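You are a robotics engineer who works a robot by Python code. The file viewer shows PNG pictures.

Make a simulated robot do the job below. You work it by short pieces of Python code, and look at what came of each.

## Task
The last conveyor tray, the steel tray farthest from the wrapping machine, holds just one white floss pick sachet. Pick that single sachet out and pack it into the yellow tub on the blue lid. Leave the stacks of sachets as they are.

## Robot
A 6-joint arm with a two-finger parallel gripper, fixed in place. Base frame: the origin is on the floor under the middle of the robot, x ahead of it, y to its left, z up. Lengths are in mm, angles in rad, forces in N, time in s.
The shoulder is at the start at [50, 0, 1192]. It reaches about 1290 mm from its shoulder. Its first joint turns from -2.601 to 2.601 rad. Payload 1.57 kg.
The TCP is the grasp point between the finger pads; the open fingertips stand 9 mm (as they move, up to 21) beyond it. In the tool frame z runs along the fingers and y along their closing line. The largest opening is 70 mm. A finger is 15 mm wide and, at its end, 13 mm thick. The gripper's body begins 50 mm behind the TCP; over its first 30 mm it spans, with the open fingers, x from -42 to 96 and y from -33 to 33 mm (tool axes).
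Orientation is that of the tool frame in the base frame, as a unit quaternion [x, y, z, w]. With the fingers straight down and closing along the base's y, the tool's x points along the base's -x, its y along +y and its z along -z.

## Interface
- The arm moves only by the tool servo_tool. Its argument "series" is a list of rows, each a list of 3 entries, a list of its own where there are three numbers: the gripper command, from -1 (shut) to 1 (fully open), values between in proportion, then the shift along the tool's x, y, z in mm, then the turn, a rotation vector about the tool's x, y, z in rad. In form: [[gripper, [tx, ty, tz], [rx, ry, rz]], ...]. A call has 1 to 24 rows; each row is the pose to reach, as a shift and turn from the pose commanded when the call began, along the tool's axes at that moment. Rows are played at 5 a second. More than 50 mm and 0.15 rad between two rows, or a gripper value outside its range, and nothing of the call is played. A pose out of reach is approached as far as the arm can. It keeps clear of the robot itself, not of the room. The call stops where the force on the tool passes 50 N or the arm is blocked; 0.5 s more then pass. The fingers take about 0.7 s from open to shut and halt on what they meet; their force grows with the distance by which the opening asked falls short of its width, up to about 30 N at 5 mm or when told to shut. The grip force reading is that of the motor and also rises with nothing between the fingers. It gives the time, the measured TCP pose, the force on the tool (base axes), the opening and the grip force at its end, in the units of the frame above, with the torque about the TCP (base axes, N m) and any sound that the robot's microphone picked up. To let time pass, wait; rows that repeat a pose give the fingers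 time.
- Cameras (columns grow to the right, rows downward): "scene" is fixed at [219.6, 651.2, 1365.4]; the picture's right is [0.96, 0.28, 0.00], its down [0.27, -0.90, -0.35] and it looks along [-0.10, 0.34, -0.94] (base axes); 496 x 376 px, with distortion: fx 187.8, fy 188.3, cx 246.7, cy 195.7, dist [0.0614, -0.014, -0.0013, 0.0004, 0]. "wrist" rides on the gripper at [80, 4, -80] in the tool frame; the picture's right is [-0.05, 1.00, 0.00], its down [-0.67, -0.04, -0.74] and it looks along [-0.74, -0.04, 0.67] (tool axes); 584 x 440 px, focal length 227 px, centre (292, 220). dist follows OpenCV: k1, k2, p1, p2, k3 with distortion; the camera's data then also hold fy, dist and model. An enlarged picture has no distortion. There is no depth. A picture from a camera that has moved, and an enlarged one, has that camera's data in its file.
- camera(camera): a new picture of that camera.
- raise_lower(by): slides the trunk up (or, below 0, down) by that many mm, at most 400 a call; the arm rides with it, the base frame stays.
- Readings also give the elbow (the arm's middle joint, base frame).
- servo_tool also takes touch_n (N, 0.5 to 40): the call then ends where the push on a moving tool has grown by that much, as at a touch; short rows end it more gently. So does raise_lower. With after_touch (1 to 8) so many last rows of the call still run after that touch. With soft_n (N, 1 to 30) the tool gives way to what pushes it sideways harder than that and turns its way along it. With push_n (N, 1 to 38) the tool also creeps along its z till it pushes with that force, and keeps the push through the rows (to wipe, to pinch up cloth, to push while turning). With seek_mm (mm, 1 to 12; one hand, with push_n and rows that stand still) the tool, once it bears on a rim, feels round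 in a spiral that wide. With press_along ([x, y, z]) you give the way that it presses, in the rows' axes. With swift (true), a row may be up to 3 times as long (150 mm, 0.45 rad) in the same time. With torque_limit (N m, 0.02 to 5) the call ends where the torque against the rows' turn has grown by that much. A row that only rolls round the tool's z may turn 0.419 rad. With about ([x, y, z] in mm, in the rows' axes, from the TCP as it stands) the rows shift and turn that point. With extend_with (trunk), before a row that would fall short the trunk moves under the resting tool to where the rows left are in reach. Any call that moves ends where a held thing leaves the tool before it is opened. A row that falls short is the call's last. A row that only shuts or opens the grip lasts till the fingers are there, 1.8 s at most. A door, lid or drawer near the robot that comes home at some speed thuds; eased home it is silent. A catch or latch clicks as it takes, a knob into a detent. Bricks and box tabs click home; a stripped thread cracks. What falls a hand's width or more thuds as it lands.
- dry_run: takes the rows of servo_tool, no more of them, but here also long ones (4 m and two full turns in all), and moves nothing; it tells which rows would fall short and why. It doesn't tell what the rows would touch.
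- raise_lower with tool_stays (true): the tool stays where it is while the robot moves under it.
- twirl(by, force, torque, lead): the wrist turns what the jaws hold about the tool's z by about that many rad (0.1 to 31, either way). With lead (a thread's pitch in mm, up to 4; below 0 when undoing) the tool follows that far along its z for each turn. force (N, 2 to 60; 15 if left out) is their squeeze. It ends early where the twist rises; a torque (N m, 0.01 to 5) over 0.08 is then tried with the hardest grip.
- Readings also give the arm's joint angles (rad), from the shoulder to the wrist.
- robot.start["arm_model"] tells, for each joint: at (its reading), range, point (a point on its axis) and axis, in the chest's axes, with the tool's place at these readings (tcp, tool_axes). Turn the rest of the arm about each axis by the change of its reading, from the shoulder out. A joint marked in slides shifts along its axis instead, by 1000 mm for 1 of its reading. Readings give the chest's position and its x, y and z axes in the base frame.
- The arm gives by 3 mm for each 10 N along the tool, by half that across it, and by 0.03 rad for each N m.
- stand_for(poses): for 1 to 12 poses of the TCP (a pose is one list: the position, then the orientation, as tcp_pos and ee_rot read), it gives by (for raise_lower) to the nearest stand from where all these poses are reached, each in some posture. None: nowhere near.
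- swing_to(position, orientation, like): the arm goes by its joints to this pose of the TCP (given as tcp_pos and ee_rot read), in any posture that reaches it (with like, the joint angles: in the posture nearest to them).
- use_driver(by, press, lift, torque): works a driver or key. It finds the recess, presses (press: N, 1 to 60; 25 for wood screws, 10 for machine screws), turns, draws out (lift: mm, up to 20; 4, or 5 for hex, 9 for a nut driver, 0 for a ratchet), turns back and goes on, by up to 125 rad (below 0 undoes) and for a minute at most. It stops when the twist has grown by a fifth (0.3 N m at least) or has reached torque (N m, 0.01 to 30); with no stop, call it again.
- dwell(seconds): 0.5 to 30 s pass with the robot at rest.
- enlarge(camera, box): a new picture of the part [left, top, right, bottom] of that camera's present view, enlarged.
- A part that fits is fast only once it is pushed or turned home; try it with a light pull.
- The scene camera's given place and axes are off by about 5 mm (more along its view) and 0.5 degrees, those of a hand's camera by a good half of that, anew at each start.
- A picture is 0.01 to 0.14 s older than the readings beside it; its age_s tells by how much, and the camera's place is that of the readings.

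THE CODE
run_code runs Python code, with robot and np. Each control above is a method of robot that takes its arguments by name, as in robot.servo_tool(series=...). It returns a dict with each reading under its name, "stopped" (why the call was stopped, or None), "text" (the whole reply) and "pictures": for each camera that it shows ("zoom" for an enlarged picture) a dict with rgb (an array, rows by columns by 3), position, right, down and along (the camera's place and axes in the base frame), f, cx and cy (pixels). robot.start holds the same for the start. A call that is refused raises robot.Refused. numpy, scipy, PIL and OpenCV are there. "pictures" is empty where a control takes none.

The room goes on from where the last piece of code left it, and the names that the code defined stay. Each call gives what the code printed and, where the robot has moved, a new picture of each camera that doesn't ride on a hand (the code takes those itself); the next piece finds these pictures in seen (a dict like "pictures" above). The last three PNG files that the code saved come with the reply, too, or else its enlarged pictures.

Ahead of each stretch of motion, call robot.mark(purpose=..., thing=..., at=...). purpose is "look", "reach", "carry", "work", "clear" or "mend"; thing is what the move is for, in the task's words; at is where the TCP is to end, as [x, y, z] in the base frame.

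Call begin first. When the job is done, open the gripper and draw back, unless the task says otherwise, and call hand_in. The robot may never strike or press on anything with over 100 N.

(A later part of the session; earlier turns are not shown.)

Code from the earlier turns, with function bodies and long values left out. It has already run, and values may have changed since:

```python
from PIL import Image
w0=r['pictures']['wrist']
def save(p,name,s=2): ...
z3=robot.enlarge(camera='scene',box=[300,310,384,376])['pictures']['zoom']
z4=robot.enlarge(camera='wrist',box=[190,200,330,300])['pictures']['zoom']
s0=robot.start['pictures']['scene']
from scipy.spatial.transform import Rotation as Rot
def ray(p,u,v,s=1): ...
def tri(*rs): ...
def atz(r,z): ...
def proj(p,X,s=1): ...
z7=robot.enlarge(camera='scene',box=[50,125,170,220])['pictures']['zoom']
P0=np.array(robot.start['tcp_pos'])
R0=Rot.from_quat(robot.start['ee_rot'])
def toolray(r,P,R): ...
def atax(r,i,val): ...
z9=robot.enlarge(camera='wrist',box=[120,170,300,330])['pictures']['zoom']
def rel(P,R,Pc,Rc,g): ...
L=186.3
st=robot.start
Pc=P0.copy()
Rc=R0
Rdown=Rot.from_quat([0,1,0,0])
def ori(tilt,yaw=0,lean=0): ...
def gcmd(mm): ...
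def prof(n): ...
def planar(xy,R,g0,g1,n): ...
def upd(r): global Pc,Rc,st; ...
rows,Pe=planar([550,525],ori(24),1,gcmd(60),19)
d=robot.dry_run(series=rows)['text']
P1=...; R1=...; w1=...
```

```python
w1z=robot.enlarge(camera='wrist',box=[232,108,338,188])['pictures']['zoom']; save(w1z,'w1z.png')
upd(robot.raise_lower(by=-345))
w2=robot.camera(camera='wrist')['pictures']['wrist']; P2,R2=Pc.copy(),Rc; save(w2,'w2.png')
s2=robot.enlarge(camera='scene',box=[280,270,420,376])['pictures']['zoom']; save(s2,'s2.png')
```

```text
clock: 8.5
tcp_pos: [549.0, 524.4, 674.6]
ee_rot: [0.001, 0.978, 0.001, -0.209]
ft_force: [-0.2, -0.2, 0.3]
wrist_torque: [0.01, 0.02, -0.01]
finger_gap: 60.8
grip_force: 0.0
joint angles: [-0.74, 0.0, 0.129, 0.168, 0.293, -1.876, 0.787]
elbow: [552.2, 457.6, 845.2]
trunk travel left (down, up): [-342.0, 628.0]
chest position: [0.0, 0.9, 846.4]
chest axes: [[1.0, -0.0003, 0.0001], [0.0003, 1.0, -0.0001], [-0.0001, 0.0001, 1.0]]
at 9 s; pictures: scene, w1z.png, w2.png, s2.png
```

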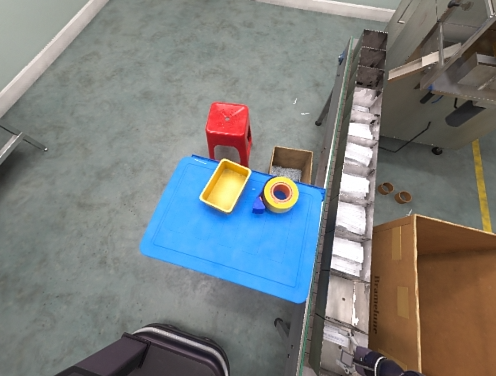

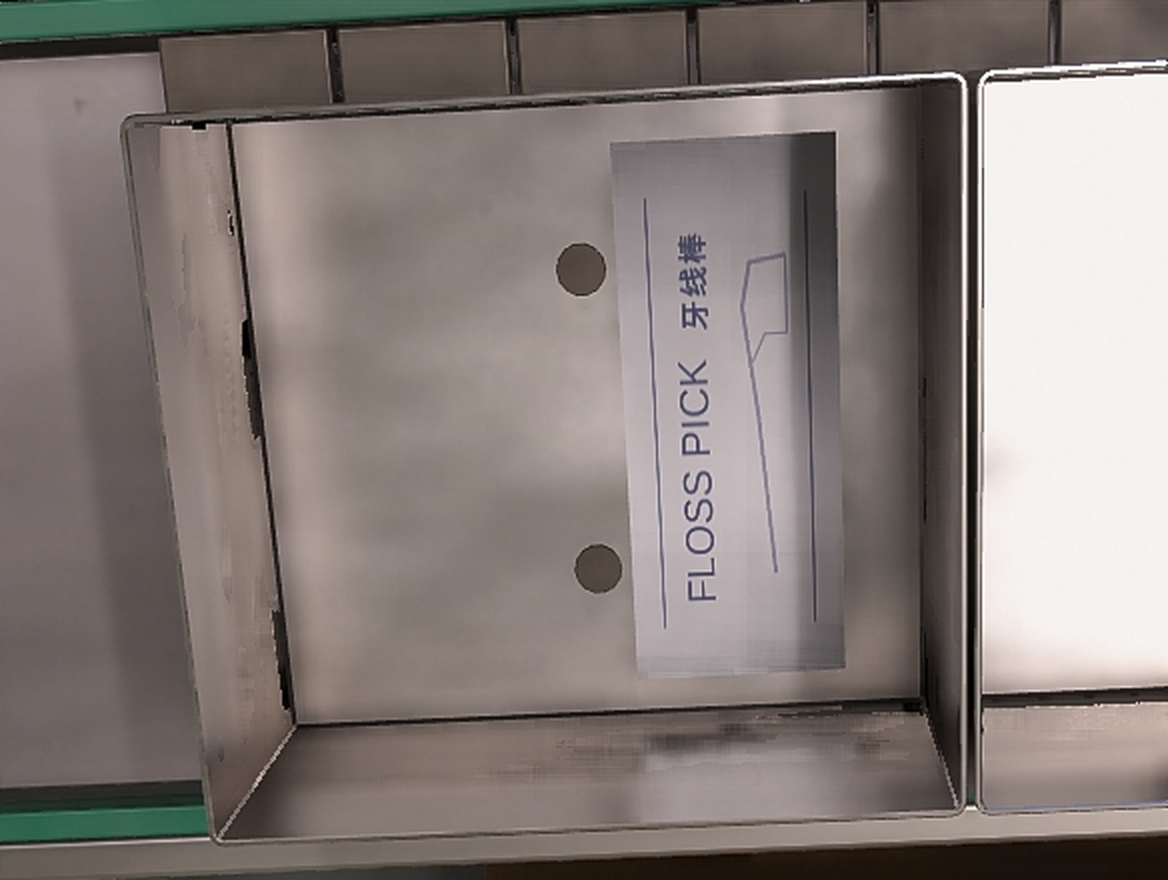

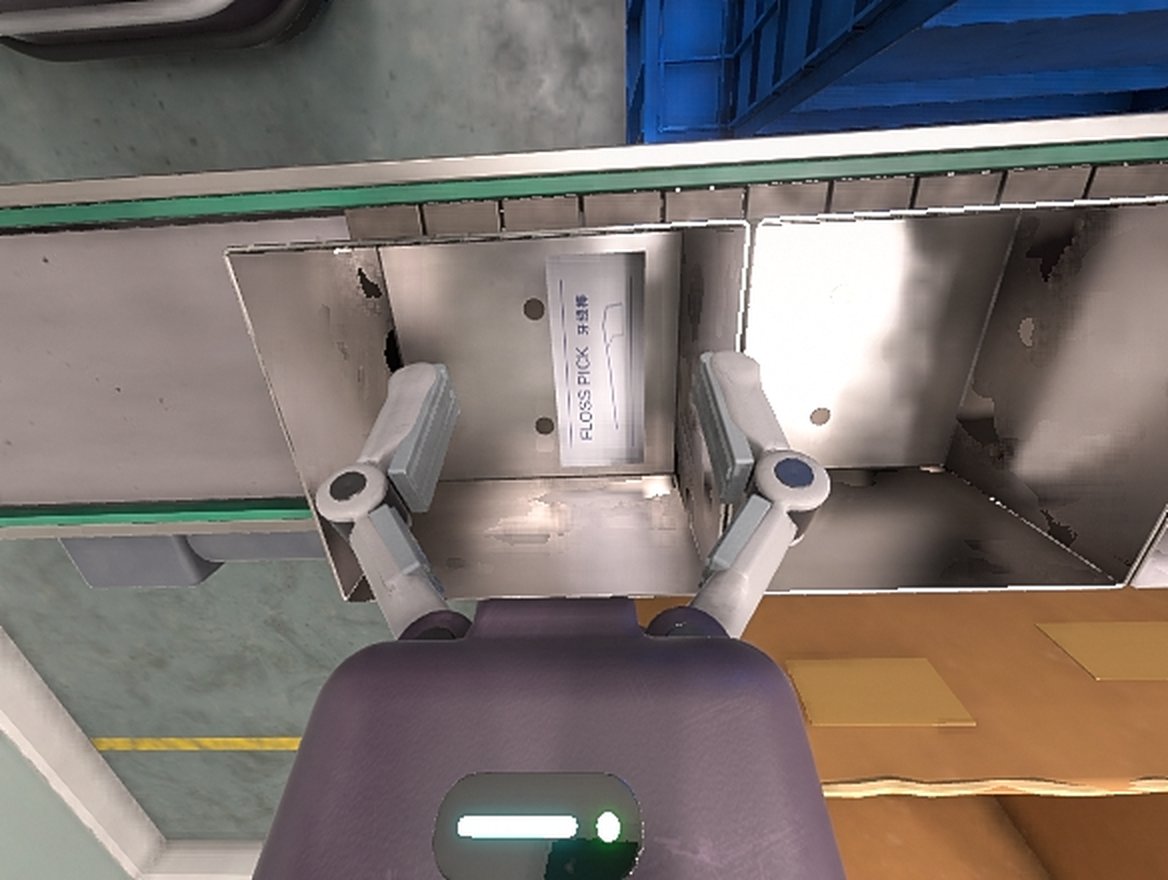

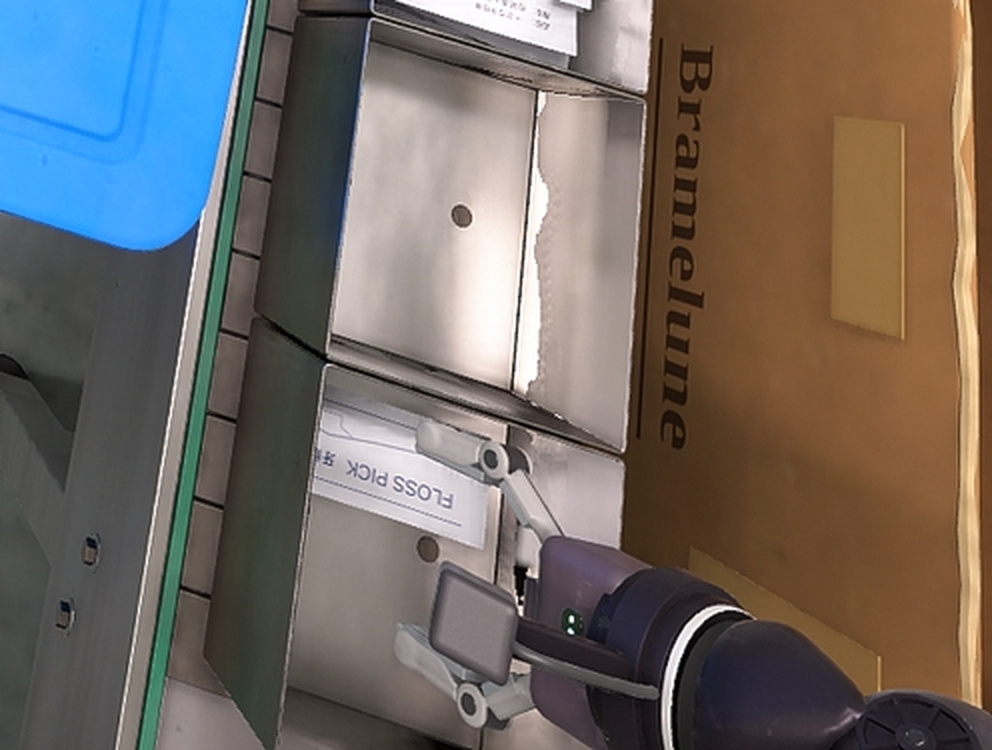

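```python
w2z=robot.enlarge(camera='wrist',box=[180,100,400,266])['pictures']['zoom']; save(w2z,'w2z.png')
s2z=robot.enlarge(camera='scene',box=[315,318,392,376])['pictures']['zoom']
from PIL import ImageDraw
im=Image.fromarray(s2z['rgb']); im=im.resize((im.width*2,im.height*2),Image.LANCZOS); dr=ImageDraw.Draw(im)
for t in [(0,0,0),(80,4,-80),(9,41,-28),(9,-41,-28),(0,30,12),(0,-30,12),(0,0,-120)]:
    u,v=proj(s2z,P2+R2.apply(t),2); dr.ellipse([u-4,v-4,u+4,v+4],outline='red'); dr.text((u+5,v),str(t),fill='red')
im.save('s2z.png')
print(R2.inv().apply(w2['position']-P2))
```

```text
[ 81.9   3.3 -82.3]
at 9 s; pictures: w2z.png, s2z.png
```

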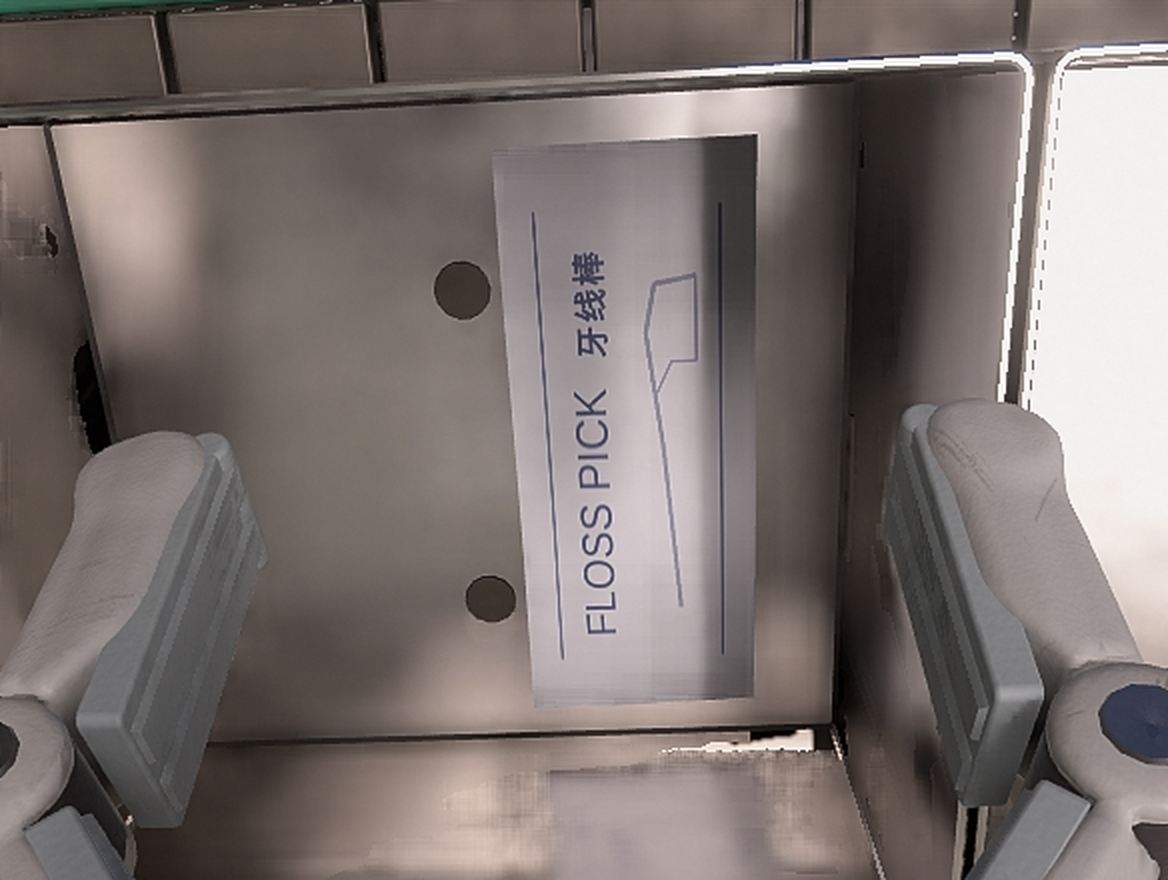

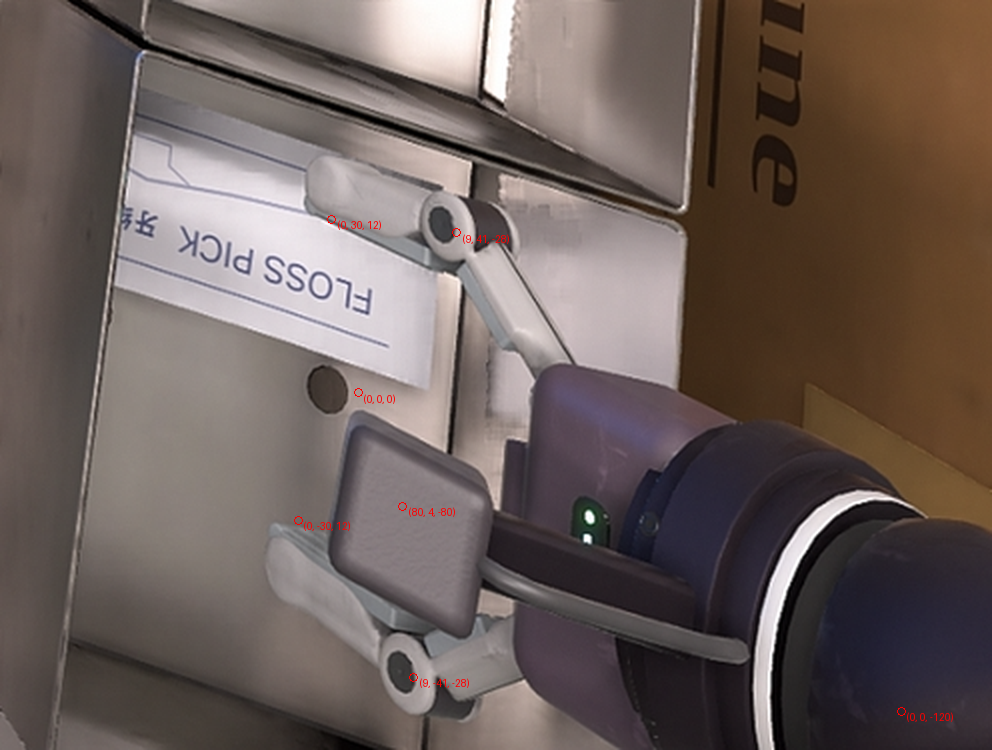

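```python
for w,P,R in ((w0,P0,R0),(w1,P1,R1),(w2,P2,R2)):
    print(R.inv().apply(w['position']-P), [np.round(R.inv().apply(w[k]),4).tolist() for k in ('right','down','along')])
pts={'s-x-y':((611,143),(493,152),None),'s-x+y':((835,131),(757,134),None),'s+x+y':((845,667),(753,696),(577,250)),'s+x-y':((638,678),(535,707),(563,430)),
'hole1':((581,269),(462,290),None),'hole2':((598,568),(490,598),(475,428)),'floor+x+y':((921,700),(833,725),None),'rim-x+y':((963,76),(1028,58),(310,130))}
for n,(a,b,c) in pts.items():
    rs=[ray(w1z,*a,2),ray(w2z,*b,2)]
    print(n,'ww',tri(*rs), 'ws',tri(rs[1],ray(z3,*c,2)) if c else '', 'z536',atz(rs[0],536),atz(rs[1],536))
print('rim-x-y',tri(ray(w1z,124,119,2),ray(w2,226,251,2)))
print('rim+x-y',tri(ray(w1z,216,841,2),ray(w2,346,600,2)))
print('rim+x+y',atz(ray(w1z,962,812,2),635), atz(ray(w2z,1002,398,2),635),atz(ray(w2z,1029,80,2),635),atz(ray(w2z,962,830,2),635))
print('floor+y',atz(ray(w2z,856,90,2),536),atz(ray(w2z,843,400,2),536))
print('floor-y',atz(ray(w2z,49,128,2),536),atz(ray(w1z,230,125,2),536),atz(ray(w1z,295,724,2),536))
```

```text
[ 81.2   4.1 -80.5] [[-0.0551, 0.9984, -0.0014], [-0.667, -0.0379, -0.7441], [-0.743, -0.0401, 0.6681]]
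[ 80.1   4.3 -80.7] [[-0.0519, 0.9987, 0.0012], [-0.6668, -0.0337, -0.7444], [-0.7434, -0.0393, 0.6677]]
[ 81.9   3.3 -82.3] [[-0.054, 0.9985, 0.0002], [-0.6647, -0.0358, -0.7462], [-0.7451, -0.0404, 0.6656]]
s-x-y ww (array([514.6, 508.3, 592. ]), [0.2, 0.2]) ws  z536 [515.4 506.2 536. ] [516.2 502.5 536. ]
s-x+y ww (array([516.2, 556.1, 504.1]), [0.4, 0.4]) ws  z536 [515.4 554.9 536. ] [515.6 552.7 536. ]
s+x+y ww (array([629.3, 552.7, 546.4]), [1.6, 1.6]) ws (array([635.7, 552.7, 531.6]), [1.3, 1.3]) z536 [631.2 554.8 536. ] [634.9 552.2 536. ]
s+x-y ww (array([628. , 505. , 551.6]), [1.5, 1.5]) ws (array([649. , 499.3, 507.1]), [1.5, 1.5]) z536 [631.5 505.9 536. ] [635.7 501.9 536. ]
hole1 ww (array([538.3, 498.8, 565.4]), [1.1, 1.1]) ws  z536 [540.6 498.1 536. ] [541.5 494.1 536. ]
hole2 ww (array([602.8, 497.3, 550.2]), [1.5, 1.5]) ws (array([625.9, 489. , 493.8]), [1.2, 1.2]) z536 [605.6 498.  536. ] [608.  493.9 536. ]
floor+x+y ww (array([638.4, 570.6, 544. ]), [1.4, 1.4]) ws  z536 [639.8 572.6 536. ] [643.2 570.7 536. ]
rim-x+y ww (array([506.3, 573.9, 630.1]), [0.1, 0.1]) ws (array([506.7, 572.4, 636.6]), [0.6, 0.6]) z536 [506.  582.5 536. ] [505.2 602.4 536. ]
rim-x-y (array([506.1, 425. , 648.5]), [0.1, 0.1])
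rim+x-y (array([636.3, 423.5, 645.4]), [1.4, 1.4])
rim+x+y [640.7 573.3 635. ] [544.1 572.8 635. ] [508.5 572.8 635. ] [607.  572.5 635. ]
floor+y [509.  571.1 536. ] [567.2 570.6 536. ]
floor-y [507.7 418.  536. ] [507.7 423.7 536. ] [638.7 423.4 536. ]
at 9 s; pictures: none, as the robot has not moved
```

```python
fL=robot.enlarge(camera='wrist',box=[140,172,266,267])['pictures']['zoom']; save(fL,'fL.png')
fR=robot.enlarge(camera='wrist',box=[315,168,441,263])['pictures']['zoom']; save(fR,'fR.png')
for w in (fL,fR,w2z,w2): print(w['position'],w['f'],w['cx'],w['cy'])
```

```text
[507.9 527.6 783.2] 1051.2 704.2 222.3
[507.9 527.6 783.2] 1051.2 -106.3 240.8
[507.9 527.6 783.2] 601.6 297.3 318.1
[507.9 527.6 783.2] 227.0 292.0 220.0
at 9 s; pictures: fL.png, fR.png
```

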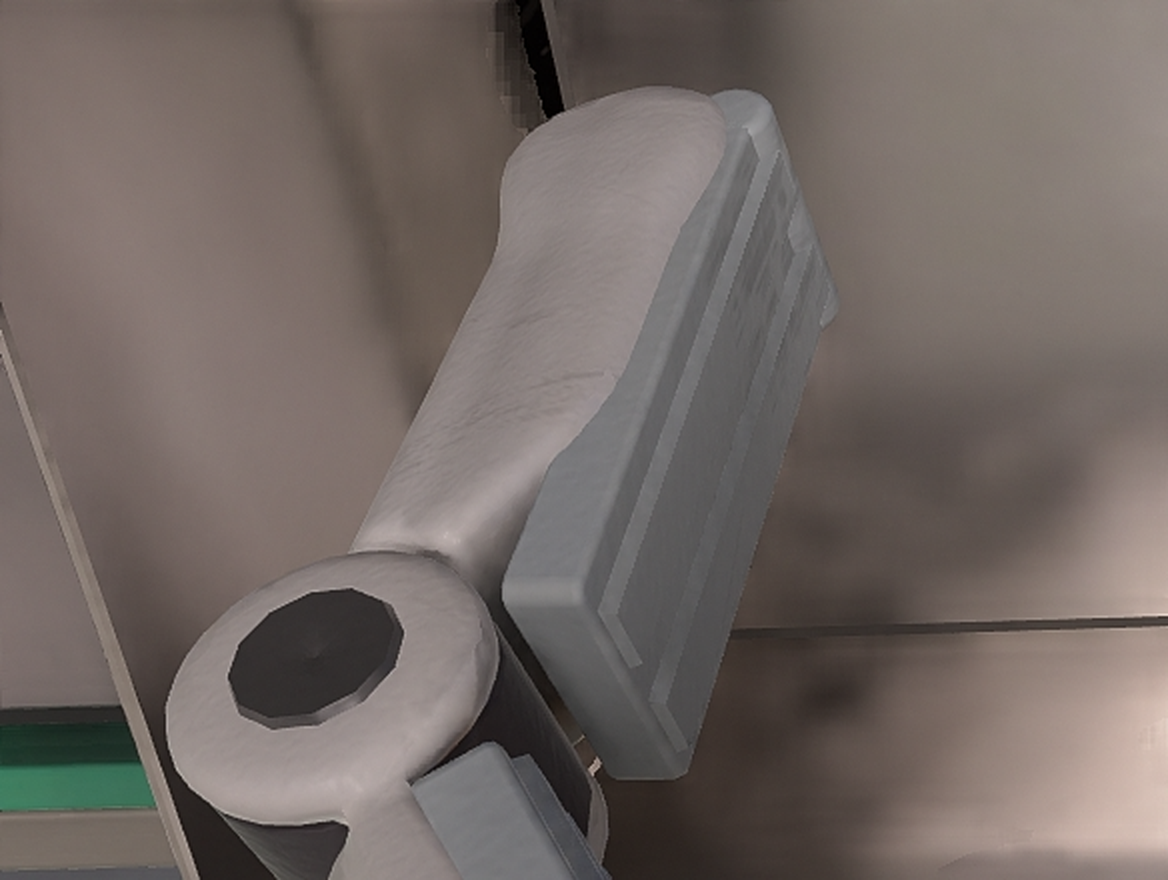

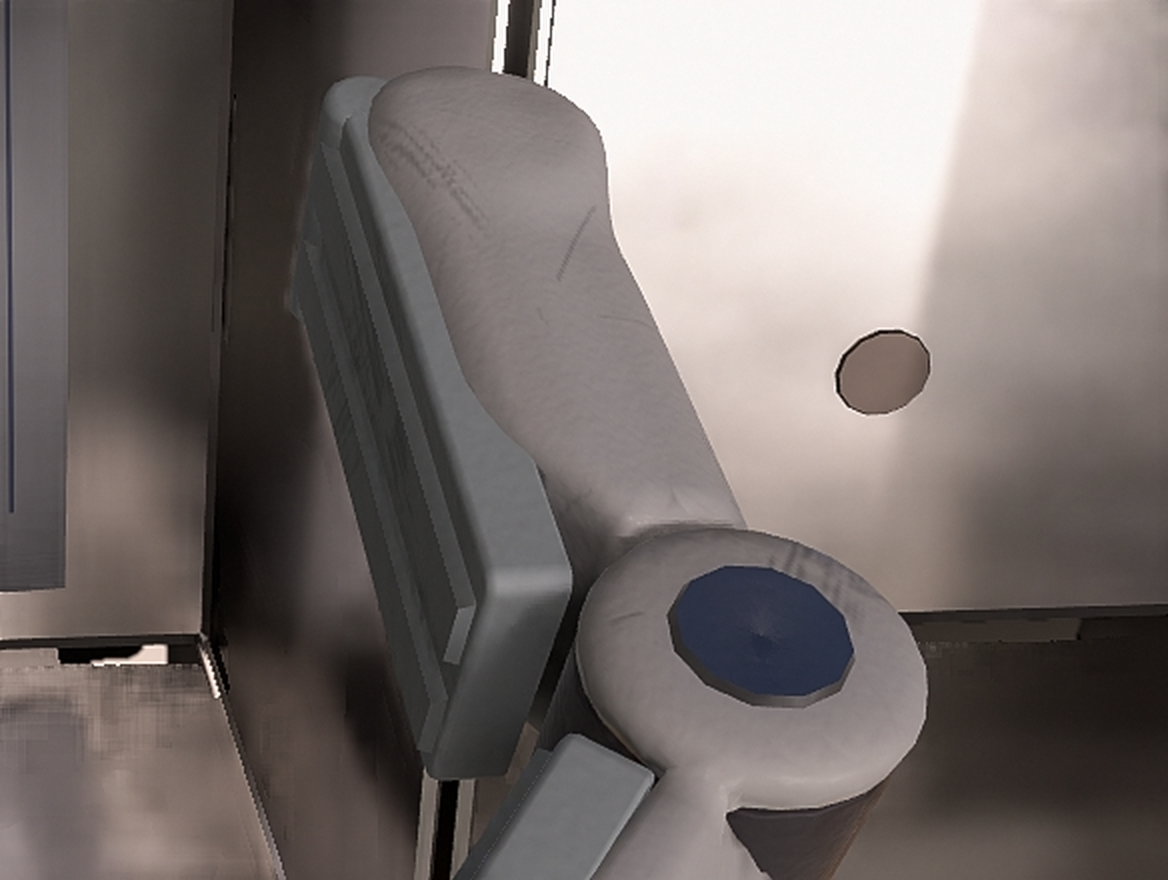

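```python
from scipy.optimize import least_squares
Cn=np.array([[-0.0537,0.9985,0.0],[-0.6662,-0.0358,-0.7449],[-0.7438,-0.0399,0.6671]]).T
Cn=Rot.from_matrix(Cn); cn=np.array([80.,4,-80])
Sn=Rot.from_matrix(np.array([s0['right'],s0['down'],s0['along']]).T); sn=np.array(s0['position'])
def nrm(p,u,v,s=2): return np.array([((u+.5)/s-.5-p['cx'])/p['f'],((v+.5)/s-.5-p['cy'])/p['f']])
poses={0:(P0,R0),1:(P1,R1),2:(P2,R2)}
par=dict(dw=[0,0,0],rw=[0,0,0],ds=[0,0,0],rs=[0,0,0],x0=[508],x1=[640],y0=[423],y1=[573],zt=[635],zf=[535],yaw=[0],
 sa=[515,505],sb=[515,554],sc=[632,554],sd=[632,505],sz=[2],h1=[541,497],h2=[606,497],k2=[10,42,-27],k0=[46,-31],pt=[7.5,32,-22],pe=[7.5,32,12])
for i in poses: par[f'dp{i}']=[0,0,0]; par[f'rp{i}']=[0,0,0]
def T(q,x,y,z):
    c=np.array([574,498,0]); return Rot.from_euler('z',q['yaw'][0]).apply(np.array([float(np.ravel(a)[0]) for a in (x,y,z)])-c)+c
def pose(q,i): return poses[i][0]+q[f'dp{i}'],poses[i][1]*Rot.from_rotvec(q[f'rp{i}'])
def TT(q,i,t): P,R=pose(q,i); return P+R.apply(t)
obs=[]
def add(fn,*os):
    for c,p,u,v in os: obs.append((fn,c,nrm(p,u,v),2.0/(2*p['f'])))
add(lambda q:T(q,q['x0'],q['y1'],q['zt']),('s',z3,309,129),(0,z4,546,419),(1,w1z,965,74),(2,w2z,1030,56))
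add(lambda q:T(q,q['x1'],q['y1'],q['zt']),('s',z3,793,284),(0,z4,593,583),(1,w1z,963,813))
add(lambda q:T(q,q['x0'],q['y0'],q['zt']),(0,z4,185,429),(1,w1z,123,118),(2,w2,226,251))
add(lambda q:T(q,q['x1'],q['y0'],q['zt']),(0,z4,275,591),(1,w1z,215,842),(2,w2,346,600))
add(lambda q:T(q,q['x1']-.7,q['y1']-.7,q['zf']),(1,w1z,922,701),(2,w2z,835,726))
add(lambda q:T(q,q['x1']-.7,q['y0']+.7,q['zf']),(1,w1z,295,724))
add(lambda q:T(q,q['x0']-.7,q['y0']-.7,q['zf']-1.5),('s',z3,113,600),(0,z4,235,245))
add(lambda q:T(q,*q['sa'],q['zf']+q['sz']),(1,w1z,611,143),(2,w2z,493,152))
add(lambda q:T(q,*q['sb'],q['zf']+q['sz']),(1,w1z,835,131),(2,w2z,757,134))
add(lambda q:T(q,*q['sc'],q['zf']+q['sz']),(1,w1z,845,667),(2,w2z,753,696),('s',z3,577,250))
add(lambda q:T(q,*q['sd'],q['zf']+q['sz']),(1,w1z,638,678),(2,w2z,535,707),('s',z3,563,430))
add(lambda q:T(q,*q['h1'],q['zf']),(1,w1z,581,269),(2,w2z,462,290))
add(lambda q:T(q,*q['h2'],q['zf']),(1,w1z,598,568),(2,w2z,490,598),('s',z3,475,428))
m=np.array([1,-1,1]); mx=np.array([-1,1,1])
add(lambda q:TT(q,2,q['k2']),(2,fR,761,631),('s',s2z,442,225))
add(lambda q:TT(q,2,q['k2']*m),(2,fL,315,654),('s',s2z,399,665))
add(lambda q:TT(q,0,[q['k2'][0],q['k0'][0],q['k0'][1]]),(0,w0,825,489))
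add(lambda q:TT(q,0,[q['k2'][0],-q['k0'][0],q['k0'][1]]),(0,z9,299,450))
add(lambda q:TT(q,0,[-q['k2'][0],q['k0'][0],q['k0'][1]]),('s',z7,700,298))
add(lambda q:TT(q,0,[-q['k2'][0],-q['k0'][0],q['k0'][1]]),('s',z7,512,636))
add(lambda q:TT(q,2,q['pt']),(2,fR,489,578)); add(lambda q:TT(q,2,q['pt']*m),(2,fL,585,592))
add(lambda q:TT(q,2,q['pt']*mx),(2,fR,430,778)); add(lambda q:TT(q,2,q['pt']*m*mx),(2,fL,686,778))
add(lambda q:TT(q,2,q['pe']),(2,fR,330,82)); add(lambda q:TT(q,2,q['pe']*m),(2,fL,765,93))
add(lambda q:TT(q,2,q['pe']*mx),(2,fR,284,300)); add(lambda q:TT(q,2,q['pe']*m*mx),(2,fL,840,305))
def cam(q,c):
    if c=='s': return sn+q['ds'],Sn*Rot.from_rotvec(q['rs'])
    P,R=pose(q,c); return P+R.apply(cn+q['dw']),R*Cn*Rot.from_rotvec(q['rw'])
def unpack(x):
    q={};i=0
    for k,v in par.items(): q[k]=x[i:i+len(v)]; i+=len(v)
    return q
def res(x):
    q=unpack(x); r=[]; cs={c:cam(q,c) for c in ['s',*poses]}
    for fn,c,n,sg in obs:
        o,R=cs[c]; d=R.inv().apply(fn(q)-o); r+=list((d[:2]/d[2]-n)/sg)
    r+=list(q['dw']/3.5)+list(q['rw']/.005)+list(q['ds']/5)+list(q['rs']/.009)+[(q['sz'][0]-2)/2]
    for i in poses: r+=list(q[f'dp{i}']/.6)+list(q[f'rp{i}']/.003)
    return np.array(r)
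def solve():
    global q
    sol=least_squares(res,np.concatenate([np.array(v,float) for v in par.values()]),x_scale='jac')
    q=unpack(sol.x); sd=unpack(np.sqrt(np.diag(np.linalg.inv(sol.jac.T@sol.jac))))
    for k in q: print(k,np.round(q[k],4 if k[0]=='r' or k=='yaw' else 1).tolist(),np.round(sd[k],4 if k[0]=='r' or k=='yaw' else 1).tolist())
    print(np.sqrt(np.mean(sol.fun**2)),np.abs(sol.fun).max())
solve()
def wray_tool(p,u,v,s=2):
    d=(Cn*Rot.from_rotvec(q['rw'])).apply([*nrm(p,u,v,s),1]); return cn+q['dw'],d/np.linalg.norm(d)
print('knuckle outer',atax(wray_tool(fR,927,690),0,q['k2'][0]-1.5),atax(wray_tool(fL,167,715),0,q['k2'][0]-1.5))
print('tip outer',atax(wray_tool(fR,604,135),0,6),atax(wray_tool(fL,505,165),0,6))
print('tip end',atax(wray_tool(fR,450,67),0,6),atax(wray_tool(fL,660,86),0,6))
```

```text
dw [-4.0, 3.0, 0.3] [0.7, 0.2, 2.6]
rw [-0.0024, -0.002, -0.0018] [0.0021, 0.0017, 0.0008]
ds [0.7, -0.5, 4.4] [2.0, 1.3, 3.1]
rs [0.0015, 0.0039, 0.0015] [0.0023, 0.0029, 0.0016]
x0 [510.7] [1.2]
x1 [643.5] [1.4]
y0 [424.0] [0.7]
y1 [573.5] [0.6]
zt [638.6] [2.5]
zf [541.1] [2.6]
yaw [-0.0026] [0.0022]
sa [520.5, 506.7] [1.3, 0.7]
sb [520.0, 554.5] [1.3, 0.7]
sc [633.7, 554.3] [1.5, 0.7]
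sd [634.4, 506.2] [1.5, 0.7]
sz [2.2] [1.2]
h1 [545.1, 498.5] [1.3, 0.7]
h2 [609.3, 498.3] [1.4, 0.7]
k2 [9.4, 41.0, -29.7] [0.6, 0.2, 2.5]
k0 [45.5, -33.5] [0.3, 2.5]
pt [7.2, 32.0, -25.1] [0.1, 0.3, 2.5]
pe [7.8, 30.8, 7.5] [0.1, 0.3, 2.5]
dp0 [-0.1, -0.1, 0.1] [0.6, 0.6, 0.6]
rp0 [-0.0005, 0.001, 0.0019] [0.0022, 0.0021, 0.0019]
dp1 [-0.0, -0.1, -0.3] [0.5, 0.5, 0.6]
rp1 [0.0026, 0.0002, -0.0001] [0.0018, 0.002, 0.0021]
dp2 [0.1, 0.2, 0.1] [0.5, 0.5, 0.6]
rp2 [0.0014, -0.0021, 0.0023] [0.0022, 0.0022, 0.002]
0.6124064728836256 2.77634511085029
knuckle outer [  7.9  47.2 -31.7] [  7.9 -47.3 -31.3]
tip outer [ 6.  44.4  4.5] [  6.  -44.6   4.6]
tip end [ 6.  37.9 10.5] [  6.  -37.8  10.7]
at 9 s; pictures: none, as the robot has not moved
```

```python
robot.mark(purpose='reach',thing='single white floss pick sachet in the last tray',at=[561,528,556])
rows,Pe=planar([560.5,526.3],ori(20),gcmd(54),gcmd(54),3)
upd(robot.servo_tool(series=rows))
def kn(): 
    h=st['finger_gap']/2
    return Pc+Rc.apply([0,h+16.9,-26]),Pc+Rc.apply([-7,h,14]),Pc+Rc.apply([-7,-h,14]),Pc+Rc.apply([-42,0,-100])
print(kn())
if kn()[0][1]<571.8 and kn()[3][0]<638:
    upd(robot.raise_lower(by=float(568-Pc[2]),touch_n=4))
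    w3=robot.camera(camera='wrist')['pictures']['wrist']; P3,R3=Pc.copy(),Rc; save(w3,'w3.png')
    s3=robot.enlarge(camera='scene',box=[300,300,400,376])['pictures']['zoom']; save(s3,'s3.png')
    print(kn())
```

```text
clock: 9.5
tcp_pos: [560.6, 527.8, 670.9]
ee_rot: [0.001, 0.985, -0.001, -0.174]
ft_force: [0.5, -0.9, 0.6]
wrist_torque: [-0.03, 0.0, -0.02]
finger_gap: 53.7
grip_force: 0.0
joint angles: [-0.744, 0.0, 0.131, 0.169, 0.241, -1.826, 0.775]
elbow: [549.9, 457.9, 847.0]
joints allow a turn about the tool's z of: [2.094, -3.665]
trunk travel left (down, up): [-342.0, 628.0]
chest position: [0.0, 0.9, 846.6]
chest axes: [[1.0, -0.0003, 0.0001], [0.0003, 1.0, -0.0001], [-0.0001, 0.0001, 1.0]]
(array([569.6, 571.6, 695.2]), array([562.4, 554.6, 655.3]), array([562.3, 500.9, 655.4]), array([634.3, 527.9, 750.5]))
clock: 16.3
tcp_pos: [560.3, 527.3, 569.2]
ee_rot: [0.001, 0.985, 0.0, -0.173]
ft_force: [0.1, 0.0, -0.1]
wrist_torque: [0.02, 0.01, -0.01]
finger_gap: 53.7
grip_force: 0.0
joint angles: [-0.744, 0.0, 0.131, 0.168, 0.239, -1.826, 0.775]
elbow: [550.0, 458.2, 744.3]
trunk travel left (down, up): [-239.0, 731.0]
chest position: [0.2, 0.2, 744.1]
chest axes: [[1.0, -0.0001, 0.0001], [0.0001, 1.0, 0.0], [-0.0001, 0.0, 1.0]]
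(array([569.2, 571. , 593.6]), array([562.2, 554.1, 553.6]), array([562.1, 500.4, 553.7]), array([633.9, 527.2, 648.9]))
at 16 s; pictures: scene, w3.png, s3.png
```

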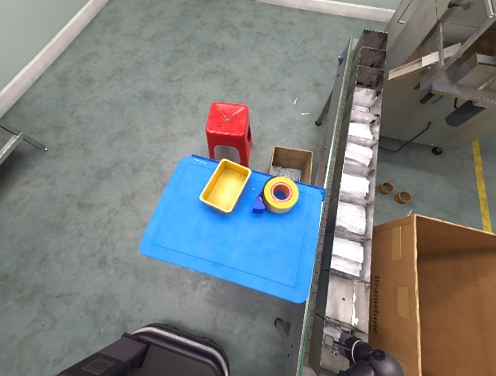

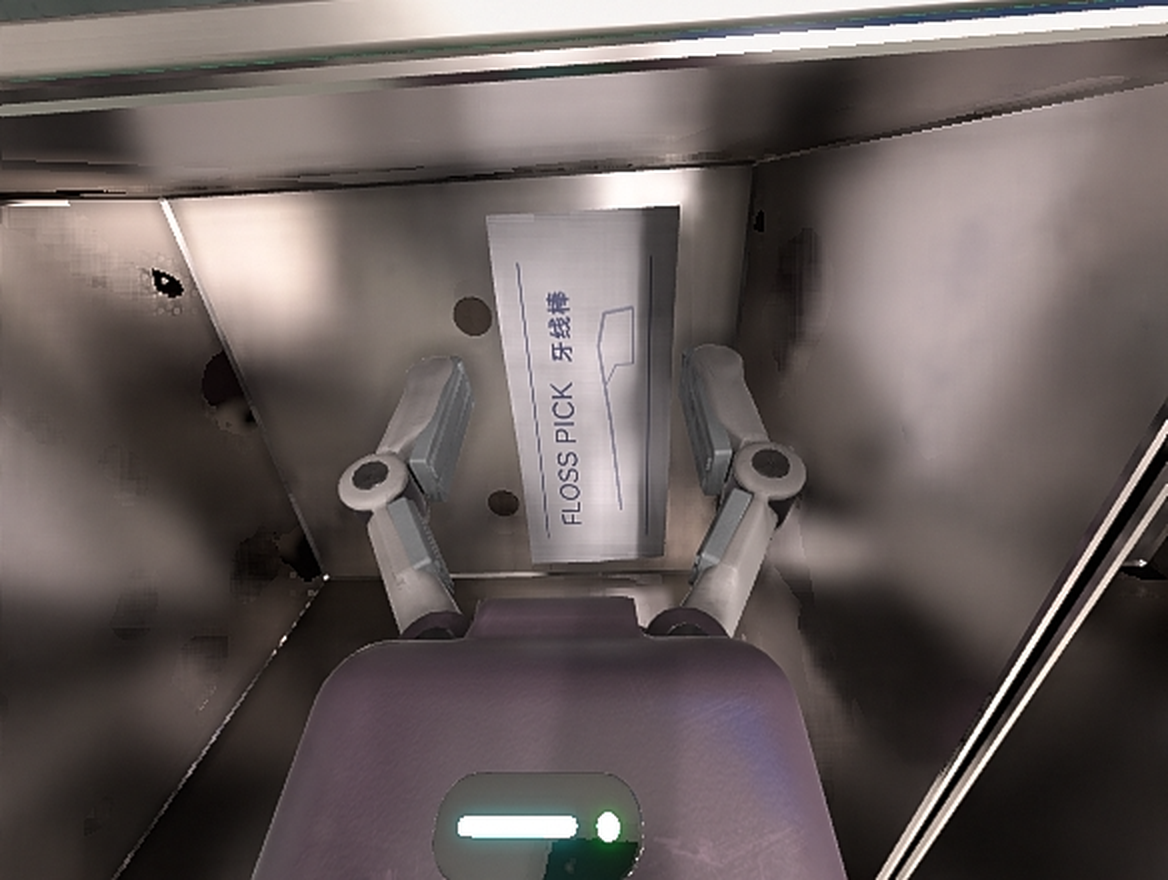

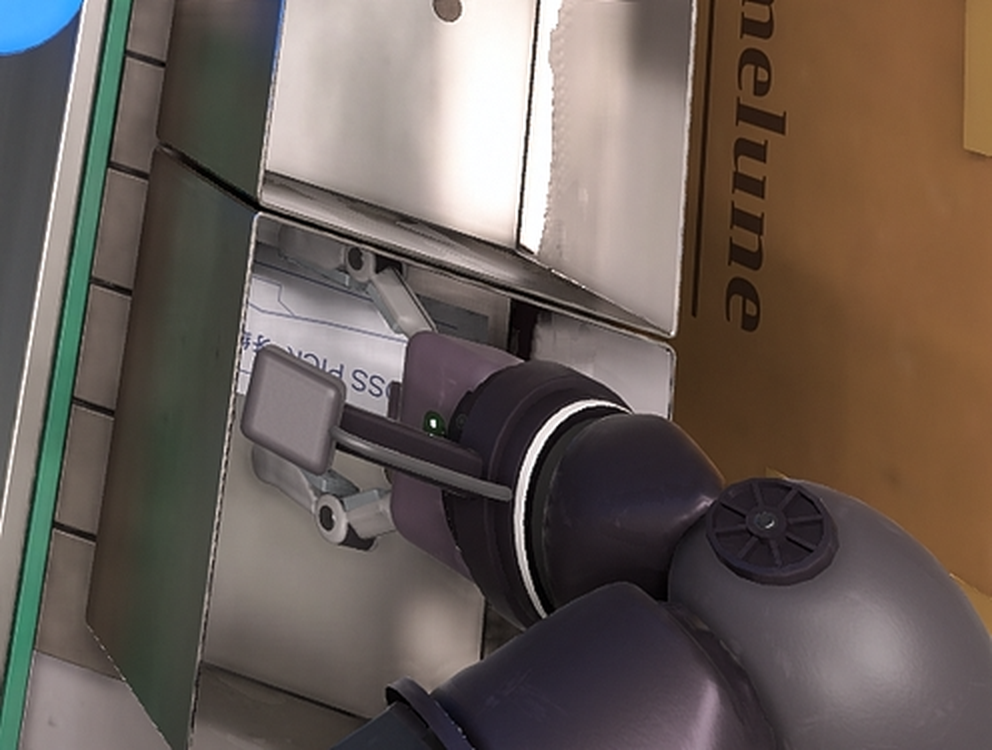

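```python
poses[3]=(P3,R3); par['dp3']=[0,0,0]; par['rp3']=[0,0,0]
add(lambda q:T(q,*q['sa'],q['zf']+q['sz']),(3,w3,485.5,215.5))
add(lambda q:T(q,*q['sb'],q['zf']+q['sz']),(3,w3,679,206))
add(lambda q:T(q,*q['sc'],q['zf']+q['sz']),(3,w3,664,555))
add(lambda q:T(q,*q['sd'],q['zf']+q['sz']),(3,w3,533,564))
add(lambda q:T(q,*q['h1'],q['zf']),(3,w3,472.5,316))
add(lambda q:T(q,*q['h2'],q['zf']),(3,w3,503,502.5))
solve()
w3z=robot.enlarge(camera='wrist',box=[300,155,400,230])['pictures']['zoom']; save(w3z,'w3z.png')
w3y=robot.enlarge(camera='wrist',box=[190,160,290,235])['pictures']['zoom']; save(w3y,'w3y.png')
print('pad',TT(q,3,[0,27,14]),'edge',T(q,560,q['sb'][1],q['zf']),'wall',T(q,570,q['y1']-.7,600),'knuckle',TT(q,3,[0,43.7,-26]))
```

```text
dw [-4.1, 3.0, 1.0] [0.7, 0.2, 2.5]
rw [-0.0019, -0.002, -0.0018] [0.002, 0.0016, 0.0008]
ds [0.7, -0.4, 3.5] [1.9, 1.3, 3.0]
rs [0.0015, 0.0034, 0.0016] [0.0022, 0.0028, 0.0016]
x0 [510.1] [1.1]
x1 [642.7] [1.2]
y0 [424.2] [0.5]
y1 [573.5] [0.4]
zt [638.4] [2.4]
zf [540.9] [2.5]
yaw [-0.0024] [0.0021]
sa [519.6, 506.8] [1.1, 0.5]
sb [519.3, 554.5] [1.1, 0.5]
sc [632.5, 554.4] [1.3, 0.5]
sd [633.5, 506.4] [1.3, 0.5]
sz [2.7] [1.0]
h1 [544.3, 498.6] [1.1, 0.6]
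h2 [608.4, 498.5] [1.2, 0.5]
k2 [9.4, 41.0, -28.9] [0.6, 0.2, 2.5]
k0 [45.5, -32.8] [0.3, 2.5]
pt [7.2, 32.0, -24.4] [0.1, 0.3, 2.4]
pe [7.8, 30.8, 8.2] [0.1, 0.3, 2.4]
dp0 [-0.1, -0.2, 0.2] [0.6, 0.6, 0.6]
rp0 [-0.0003, 0.0005, 0.002] [0.0022, 0.0021, 0.0019]
dp1 [-0.1, -0.1, -0.4] [0.5, 0.5, 0.6]
rp1 [0.0026, 0.0006, -0.0003] [0.0017, 0.0019, 0.002]
dp2 [-0.2, 0.3, 0.4] [0.4, 0.4, 0.5]
rp2 [0.0015, -0.0019, 0.0021] [0.0022, 0.0022, 0.0019]
dp3 [0.4, -0.1, -0.2] [0.5, 0.5, 0.5]
rp3 [-0.0005, 0.0001, 0.0004] [0.0029, 0.0029, 0.0027]
0.6055006230725937 2.7815557976785628
pad [556.  554.2 555.8] edge [560.1 554.5 540.9] wall [570.2 572.8 600. ] knuckle [569.6 570.9 593.4]
at 16 s; pictures: w3z.png, w3y.png
```

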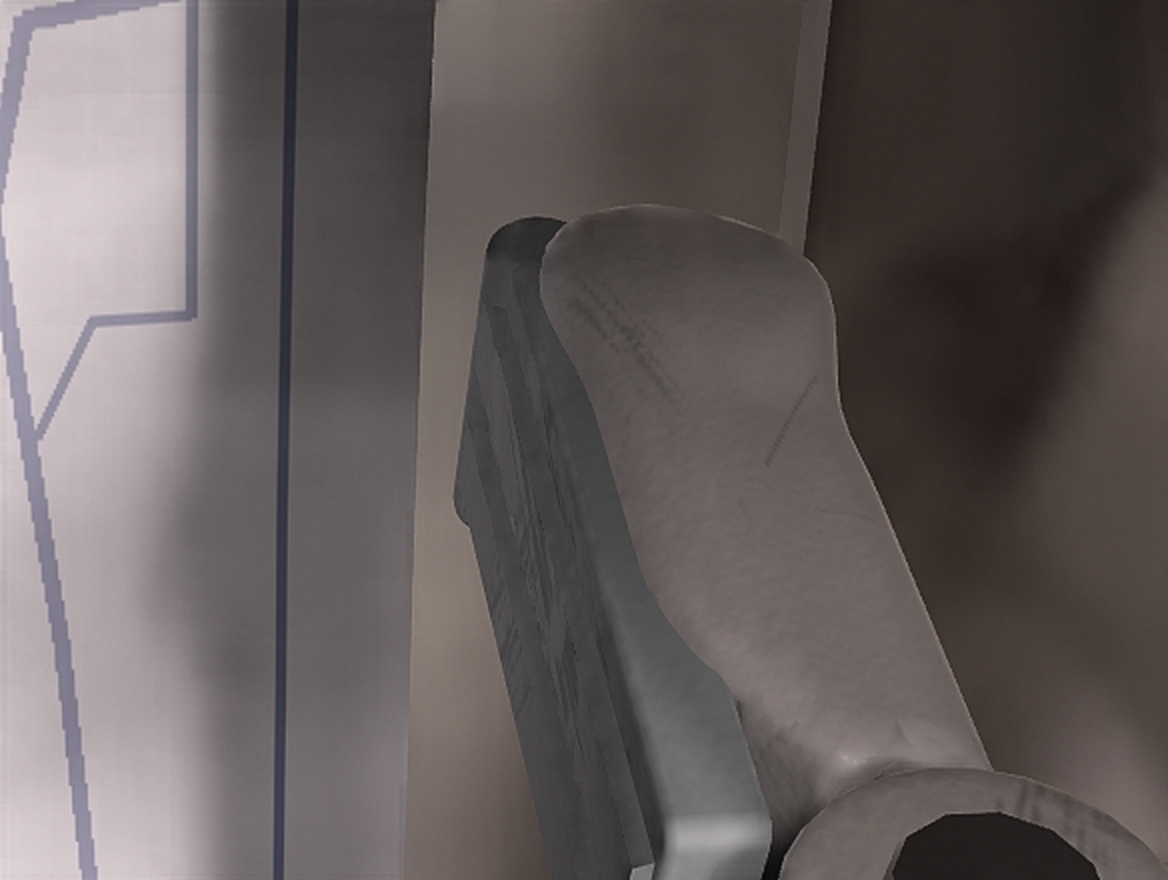

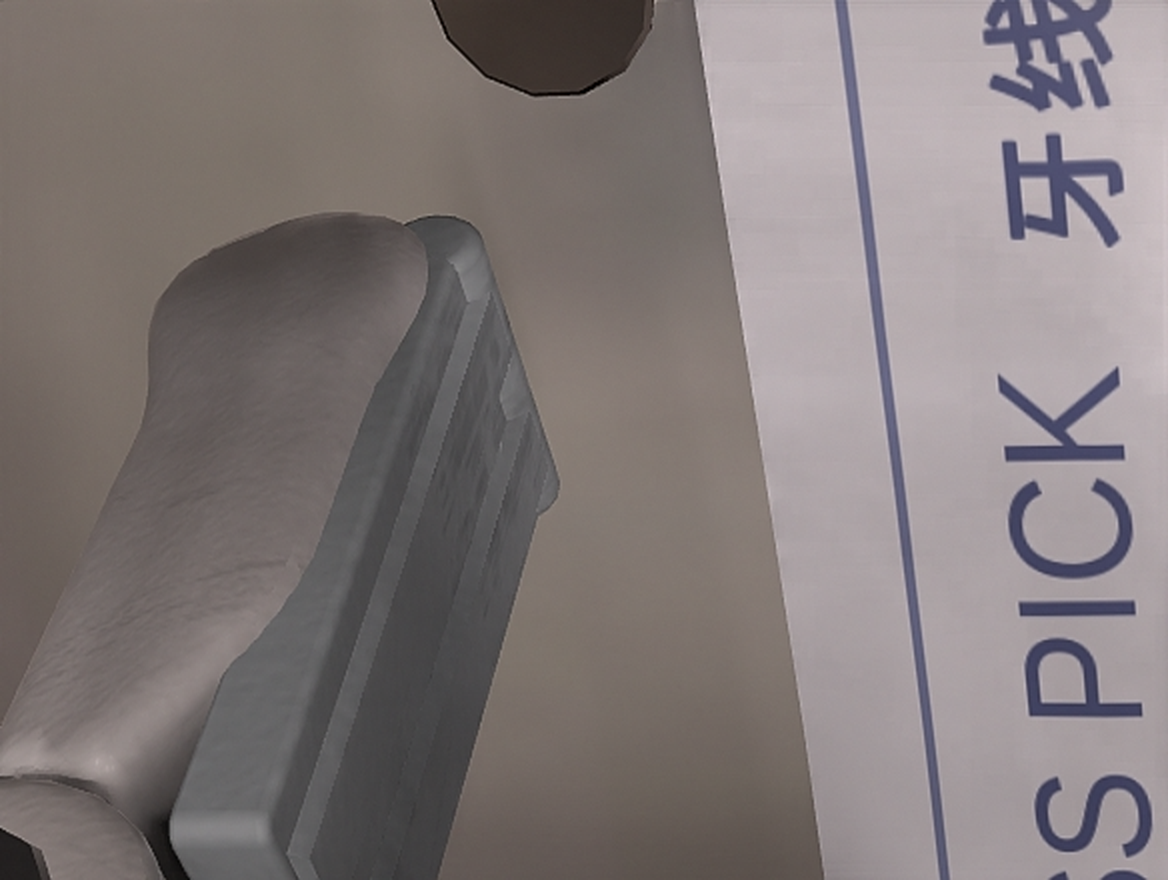

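```python
upd(robot.servo_tool(series=[rel(Pc+[0,1.4,0],Rc,Pc,Rc,gcmd(54))]))
upd(robot.raise_lower(by=-14,touch_n=2))
w4=robot.camera(camera='wrist')['pictures']['wrist']; P4,R4=Pc.copy(),Rc; save(w4,'w4.png')
w4z=robot.enlarge(camera='wrist',box=[195,130,385,273])['pictures']['zoom']; save(w4z,'w4z.png')
```

```text
clock: 16.9
tcp_pos: [561.0, 528.2, 567.4]
ee_rot: [0.001, 0.985, 0.0, -0.173]
ft_force: [-0.3, -0.3, -0.3]
wrist_torque: [-0.01, -0.04, 0.02]
finger_gap: 53.7
grip_force: 0.1
joint angles: [-0.745, 0.0, 0.131, 0.169, 0.241, -1.826, 0.777]
elbow: [551.3, 460.6, 742.8]
joints allow a turn about the tool's z of: [2.094, -3.665]
trunk travel left (down, up): [-239.0, 731.0]
chest position: [0.7, 0.1, 742.8]
chest axes: [[1.0, -0.0001, 0.0001], [0.0001, 1.0, -0.0001], [-0.0001, 0.0001, 1.0]]
clock: 18.5
tcp_pos: [560.8, 528.3, 556.0]
ee_rot: [0.001, 0.985, 0.0, -0.173]
ft_force: [-0.1, -0.5, 2.7]
wrist_torque: [0.04, 0.0, 0.0]
finger_gap: 54.1
grip_force: 0.1
joint angles: [-0.744, 0.0, 0.131, 0.169, 0.241, -1.824, 0.777]
elbow: [551.1, 461.8, 734.1]
trunk travel left (down, up): [-226.0, 744.0]
chest position: [-0.4, -0.1, 730.8]
chest axes: [[1.0, -0.0001, 0.0002], [0.0001, 1.0, 0.0001], [-0.0002, -0.0001, 1.0]]
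stopped: the force on the tool changed by as much as was asked; the commanded pose is now the measured one
at 19 s; pictures: scene, w4.png, w4z.png
```

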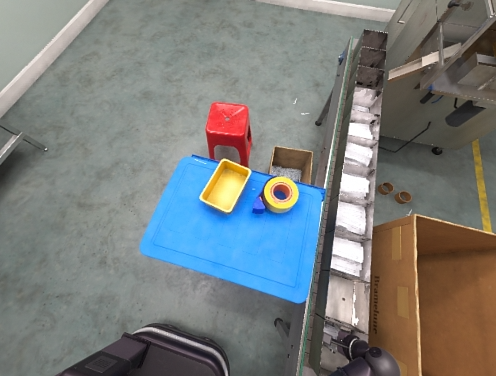

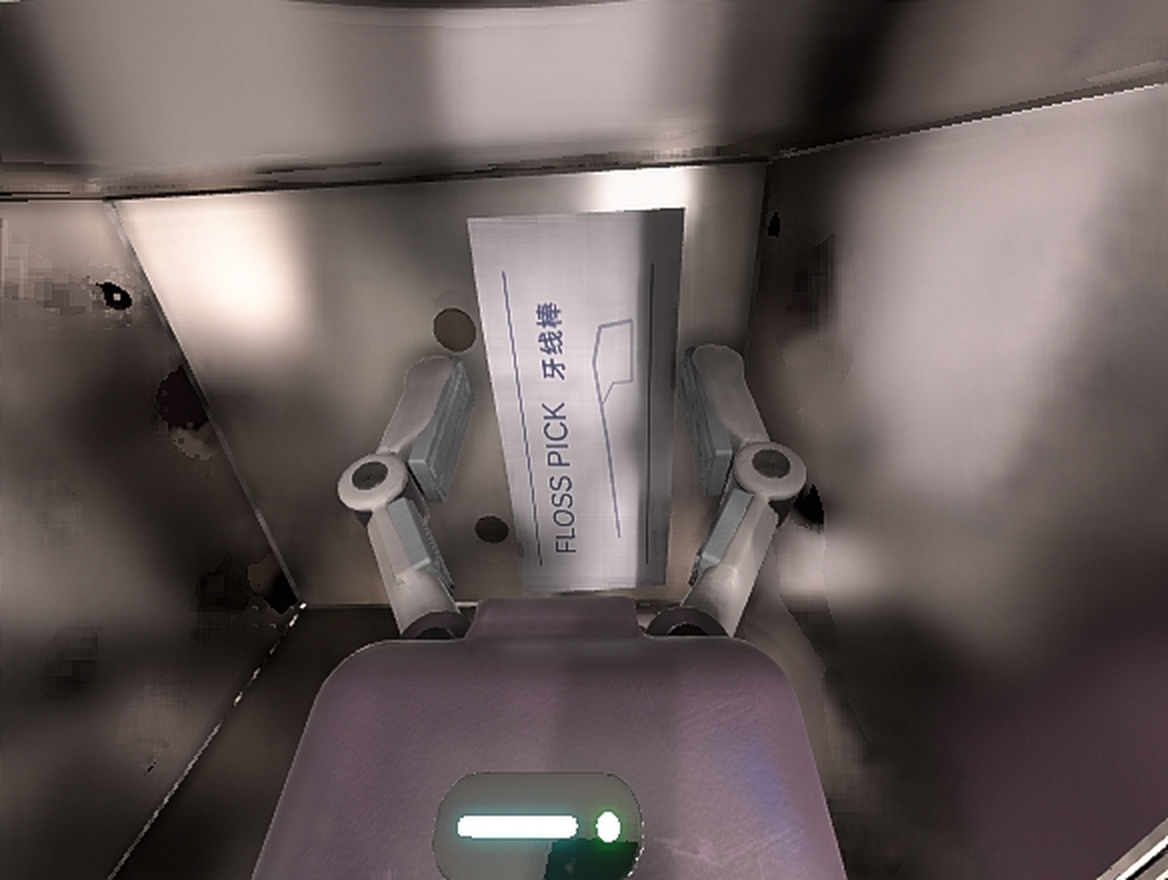

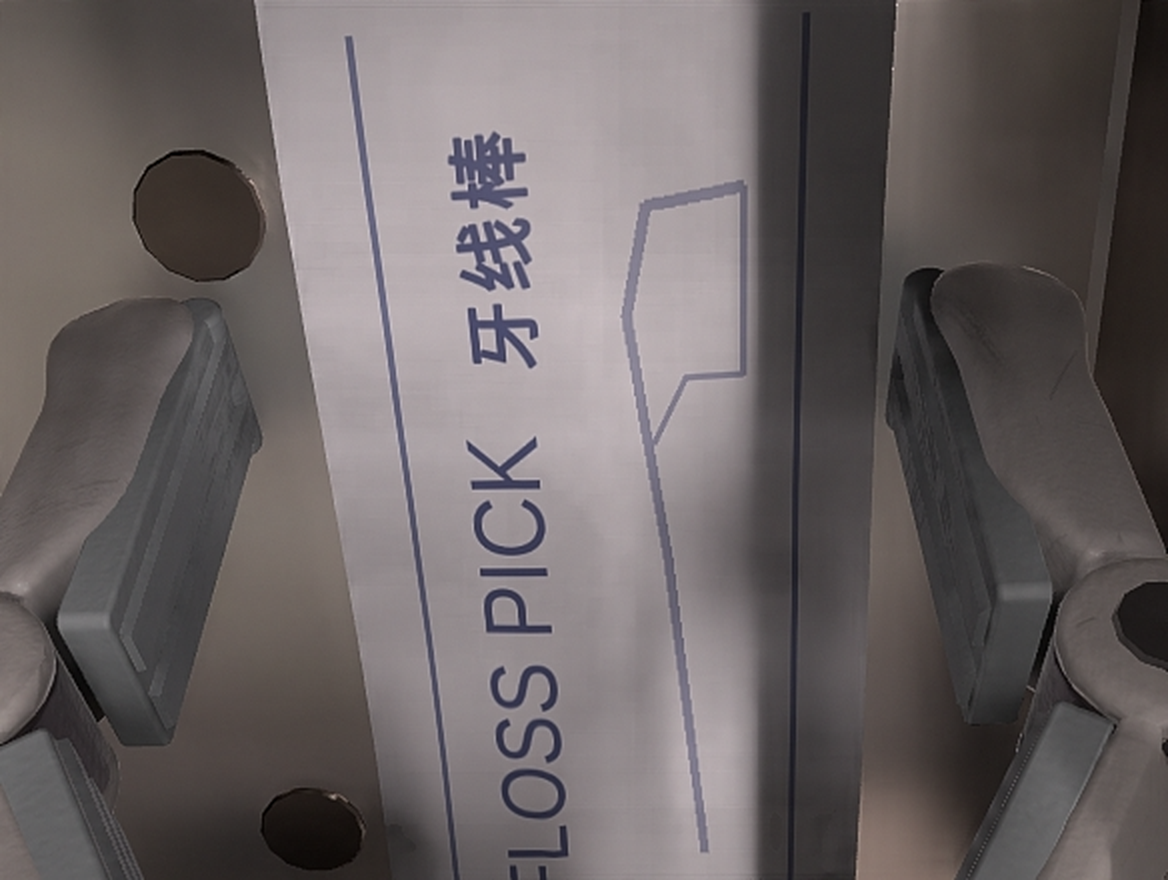

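```python
Z=[0,0,0]
upd(robot.servo_tool(series=[[gcmd(49),Z,Z],[gcmd(43),Z,Z],[gcmd(43),Z,Z]]))
w5z=robot.enlarge(camera='wrist',box=[195,130,385,273])['pictures']['zoom']; save(w5z,'w5z.png')
w5=robot.camera(camera='wrist')['pictures']['wrist']; P5,R5=Pc.copy(),Rc; save(w5,'w5.png')
```

```text
clock: 19.7
tcp_pos: [561.0, 527.3, 557.3]
ee_rot: [0.0, 0.985, 0.0, -0.173]
ft_force: [1.6, -0.9, 25.8]
mean force: [0.9, -1.28, 16.51]
wrist_torque: [-0.01, -0.04, -0.01]
finger_gap: 47.9
grip_force: 29.2
joint angles: [-0.744, 0.0, 0.133, 0.169, 0.241, -1.827, 0.775]
elbow: [551.7, 460.8, 731.0]
joints allow a turn about the tool's z of: [2.094, -3.665]
trunk travel left (down, up): [-226.0, 744.0]
chest position: [-0.9, -0.9, 731.2]
chest axes: [[1.0, -0.0001, 0.0015], [0.0001, 1.0, 0.0013], [-0.0015, -0.0013, 1.0]]
at 20 s; pictures: scene, w5z.png, w5.png
```

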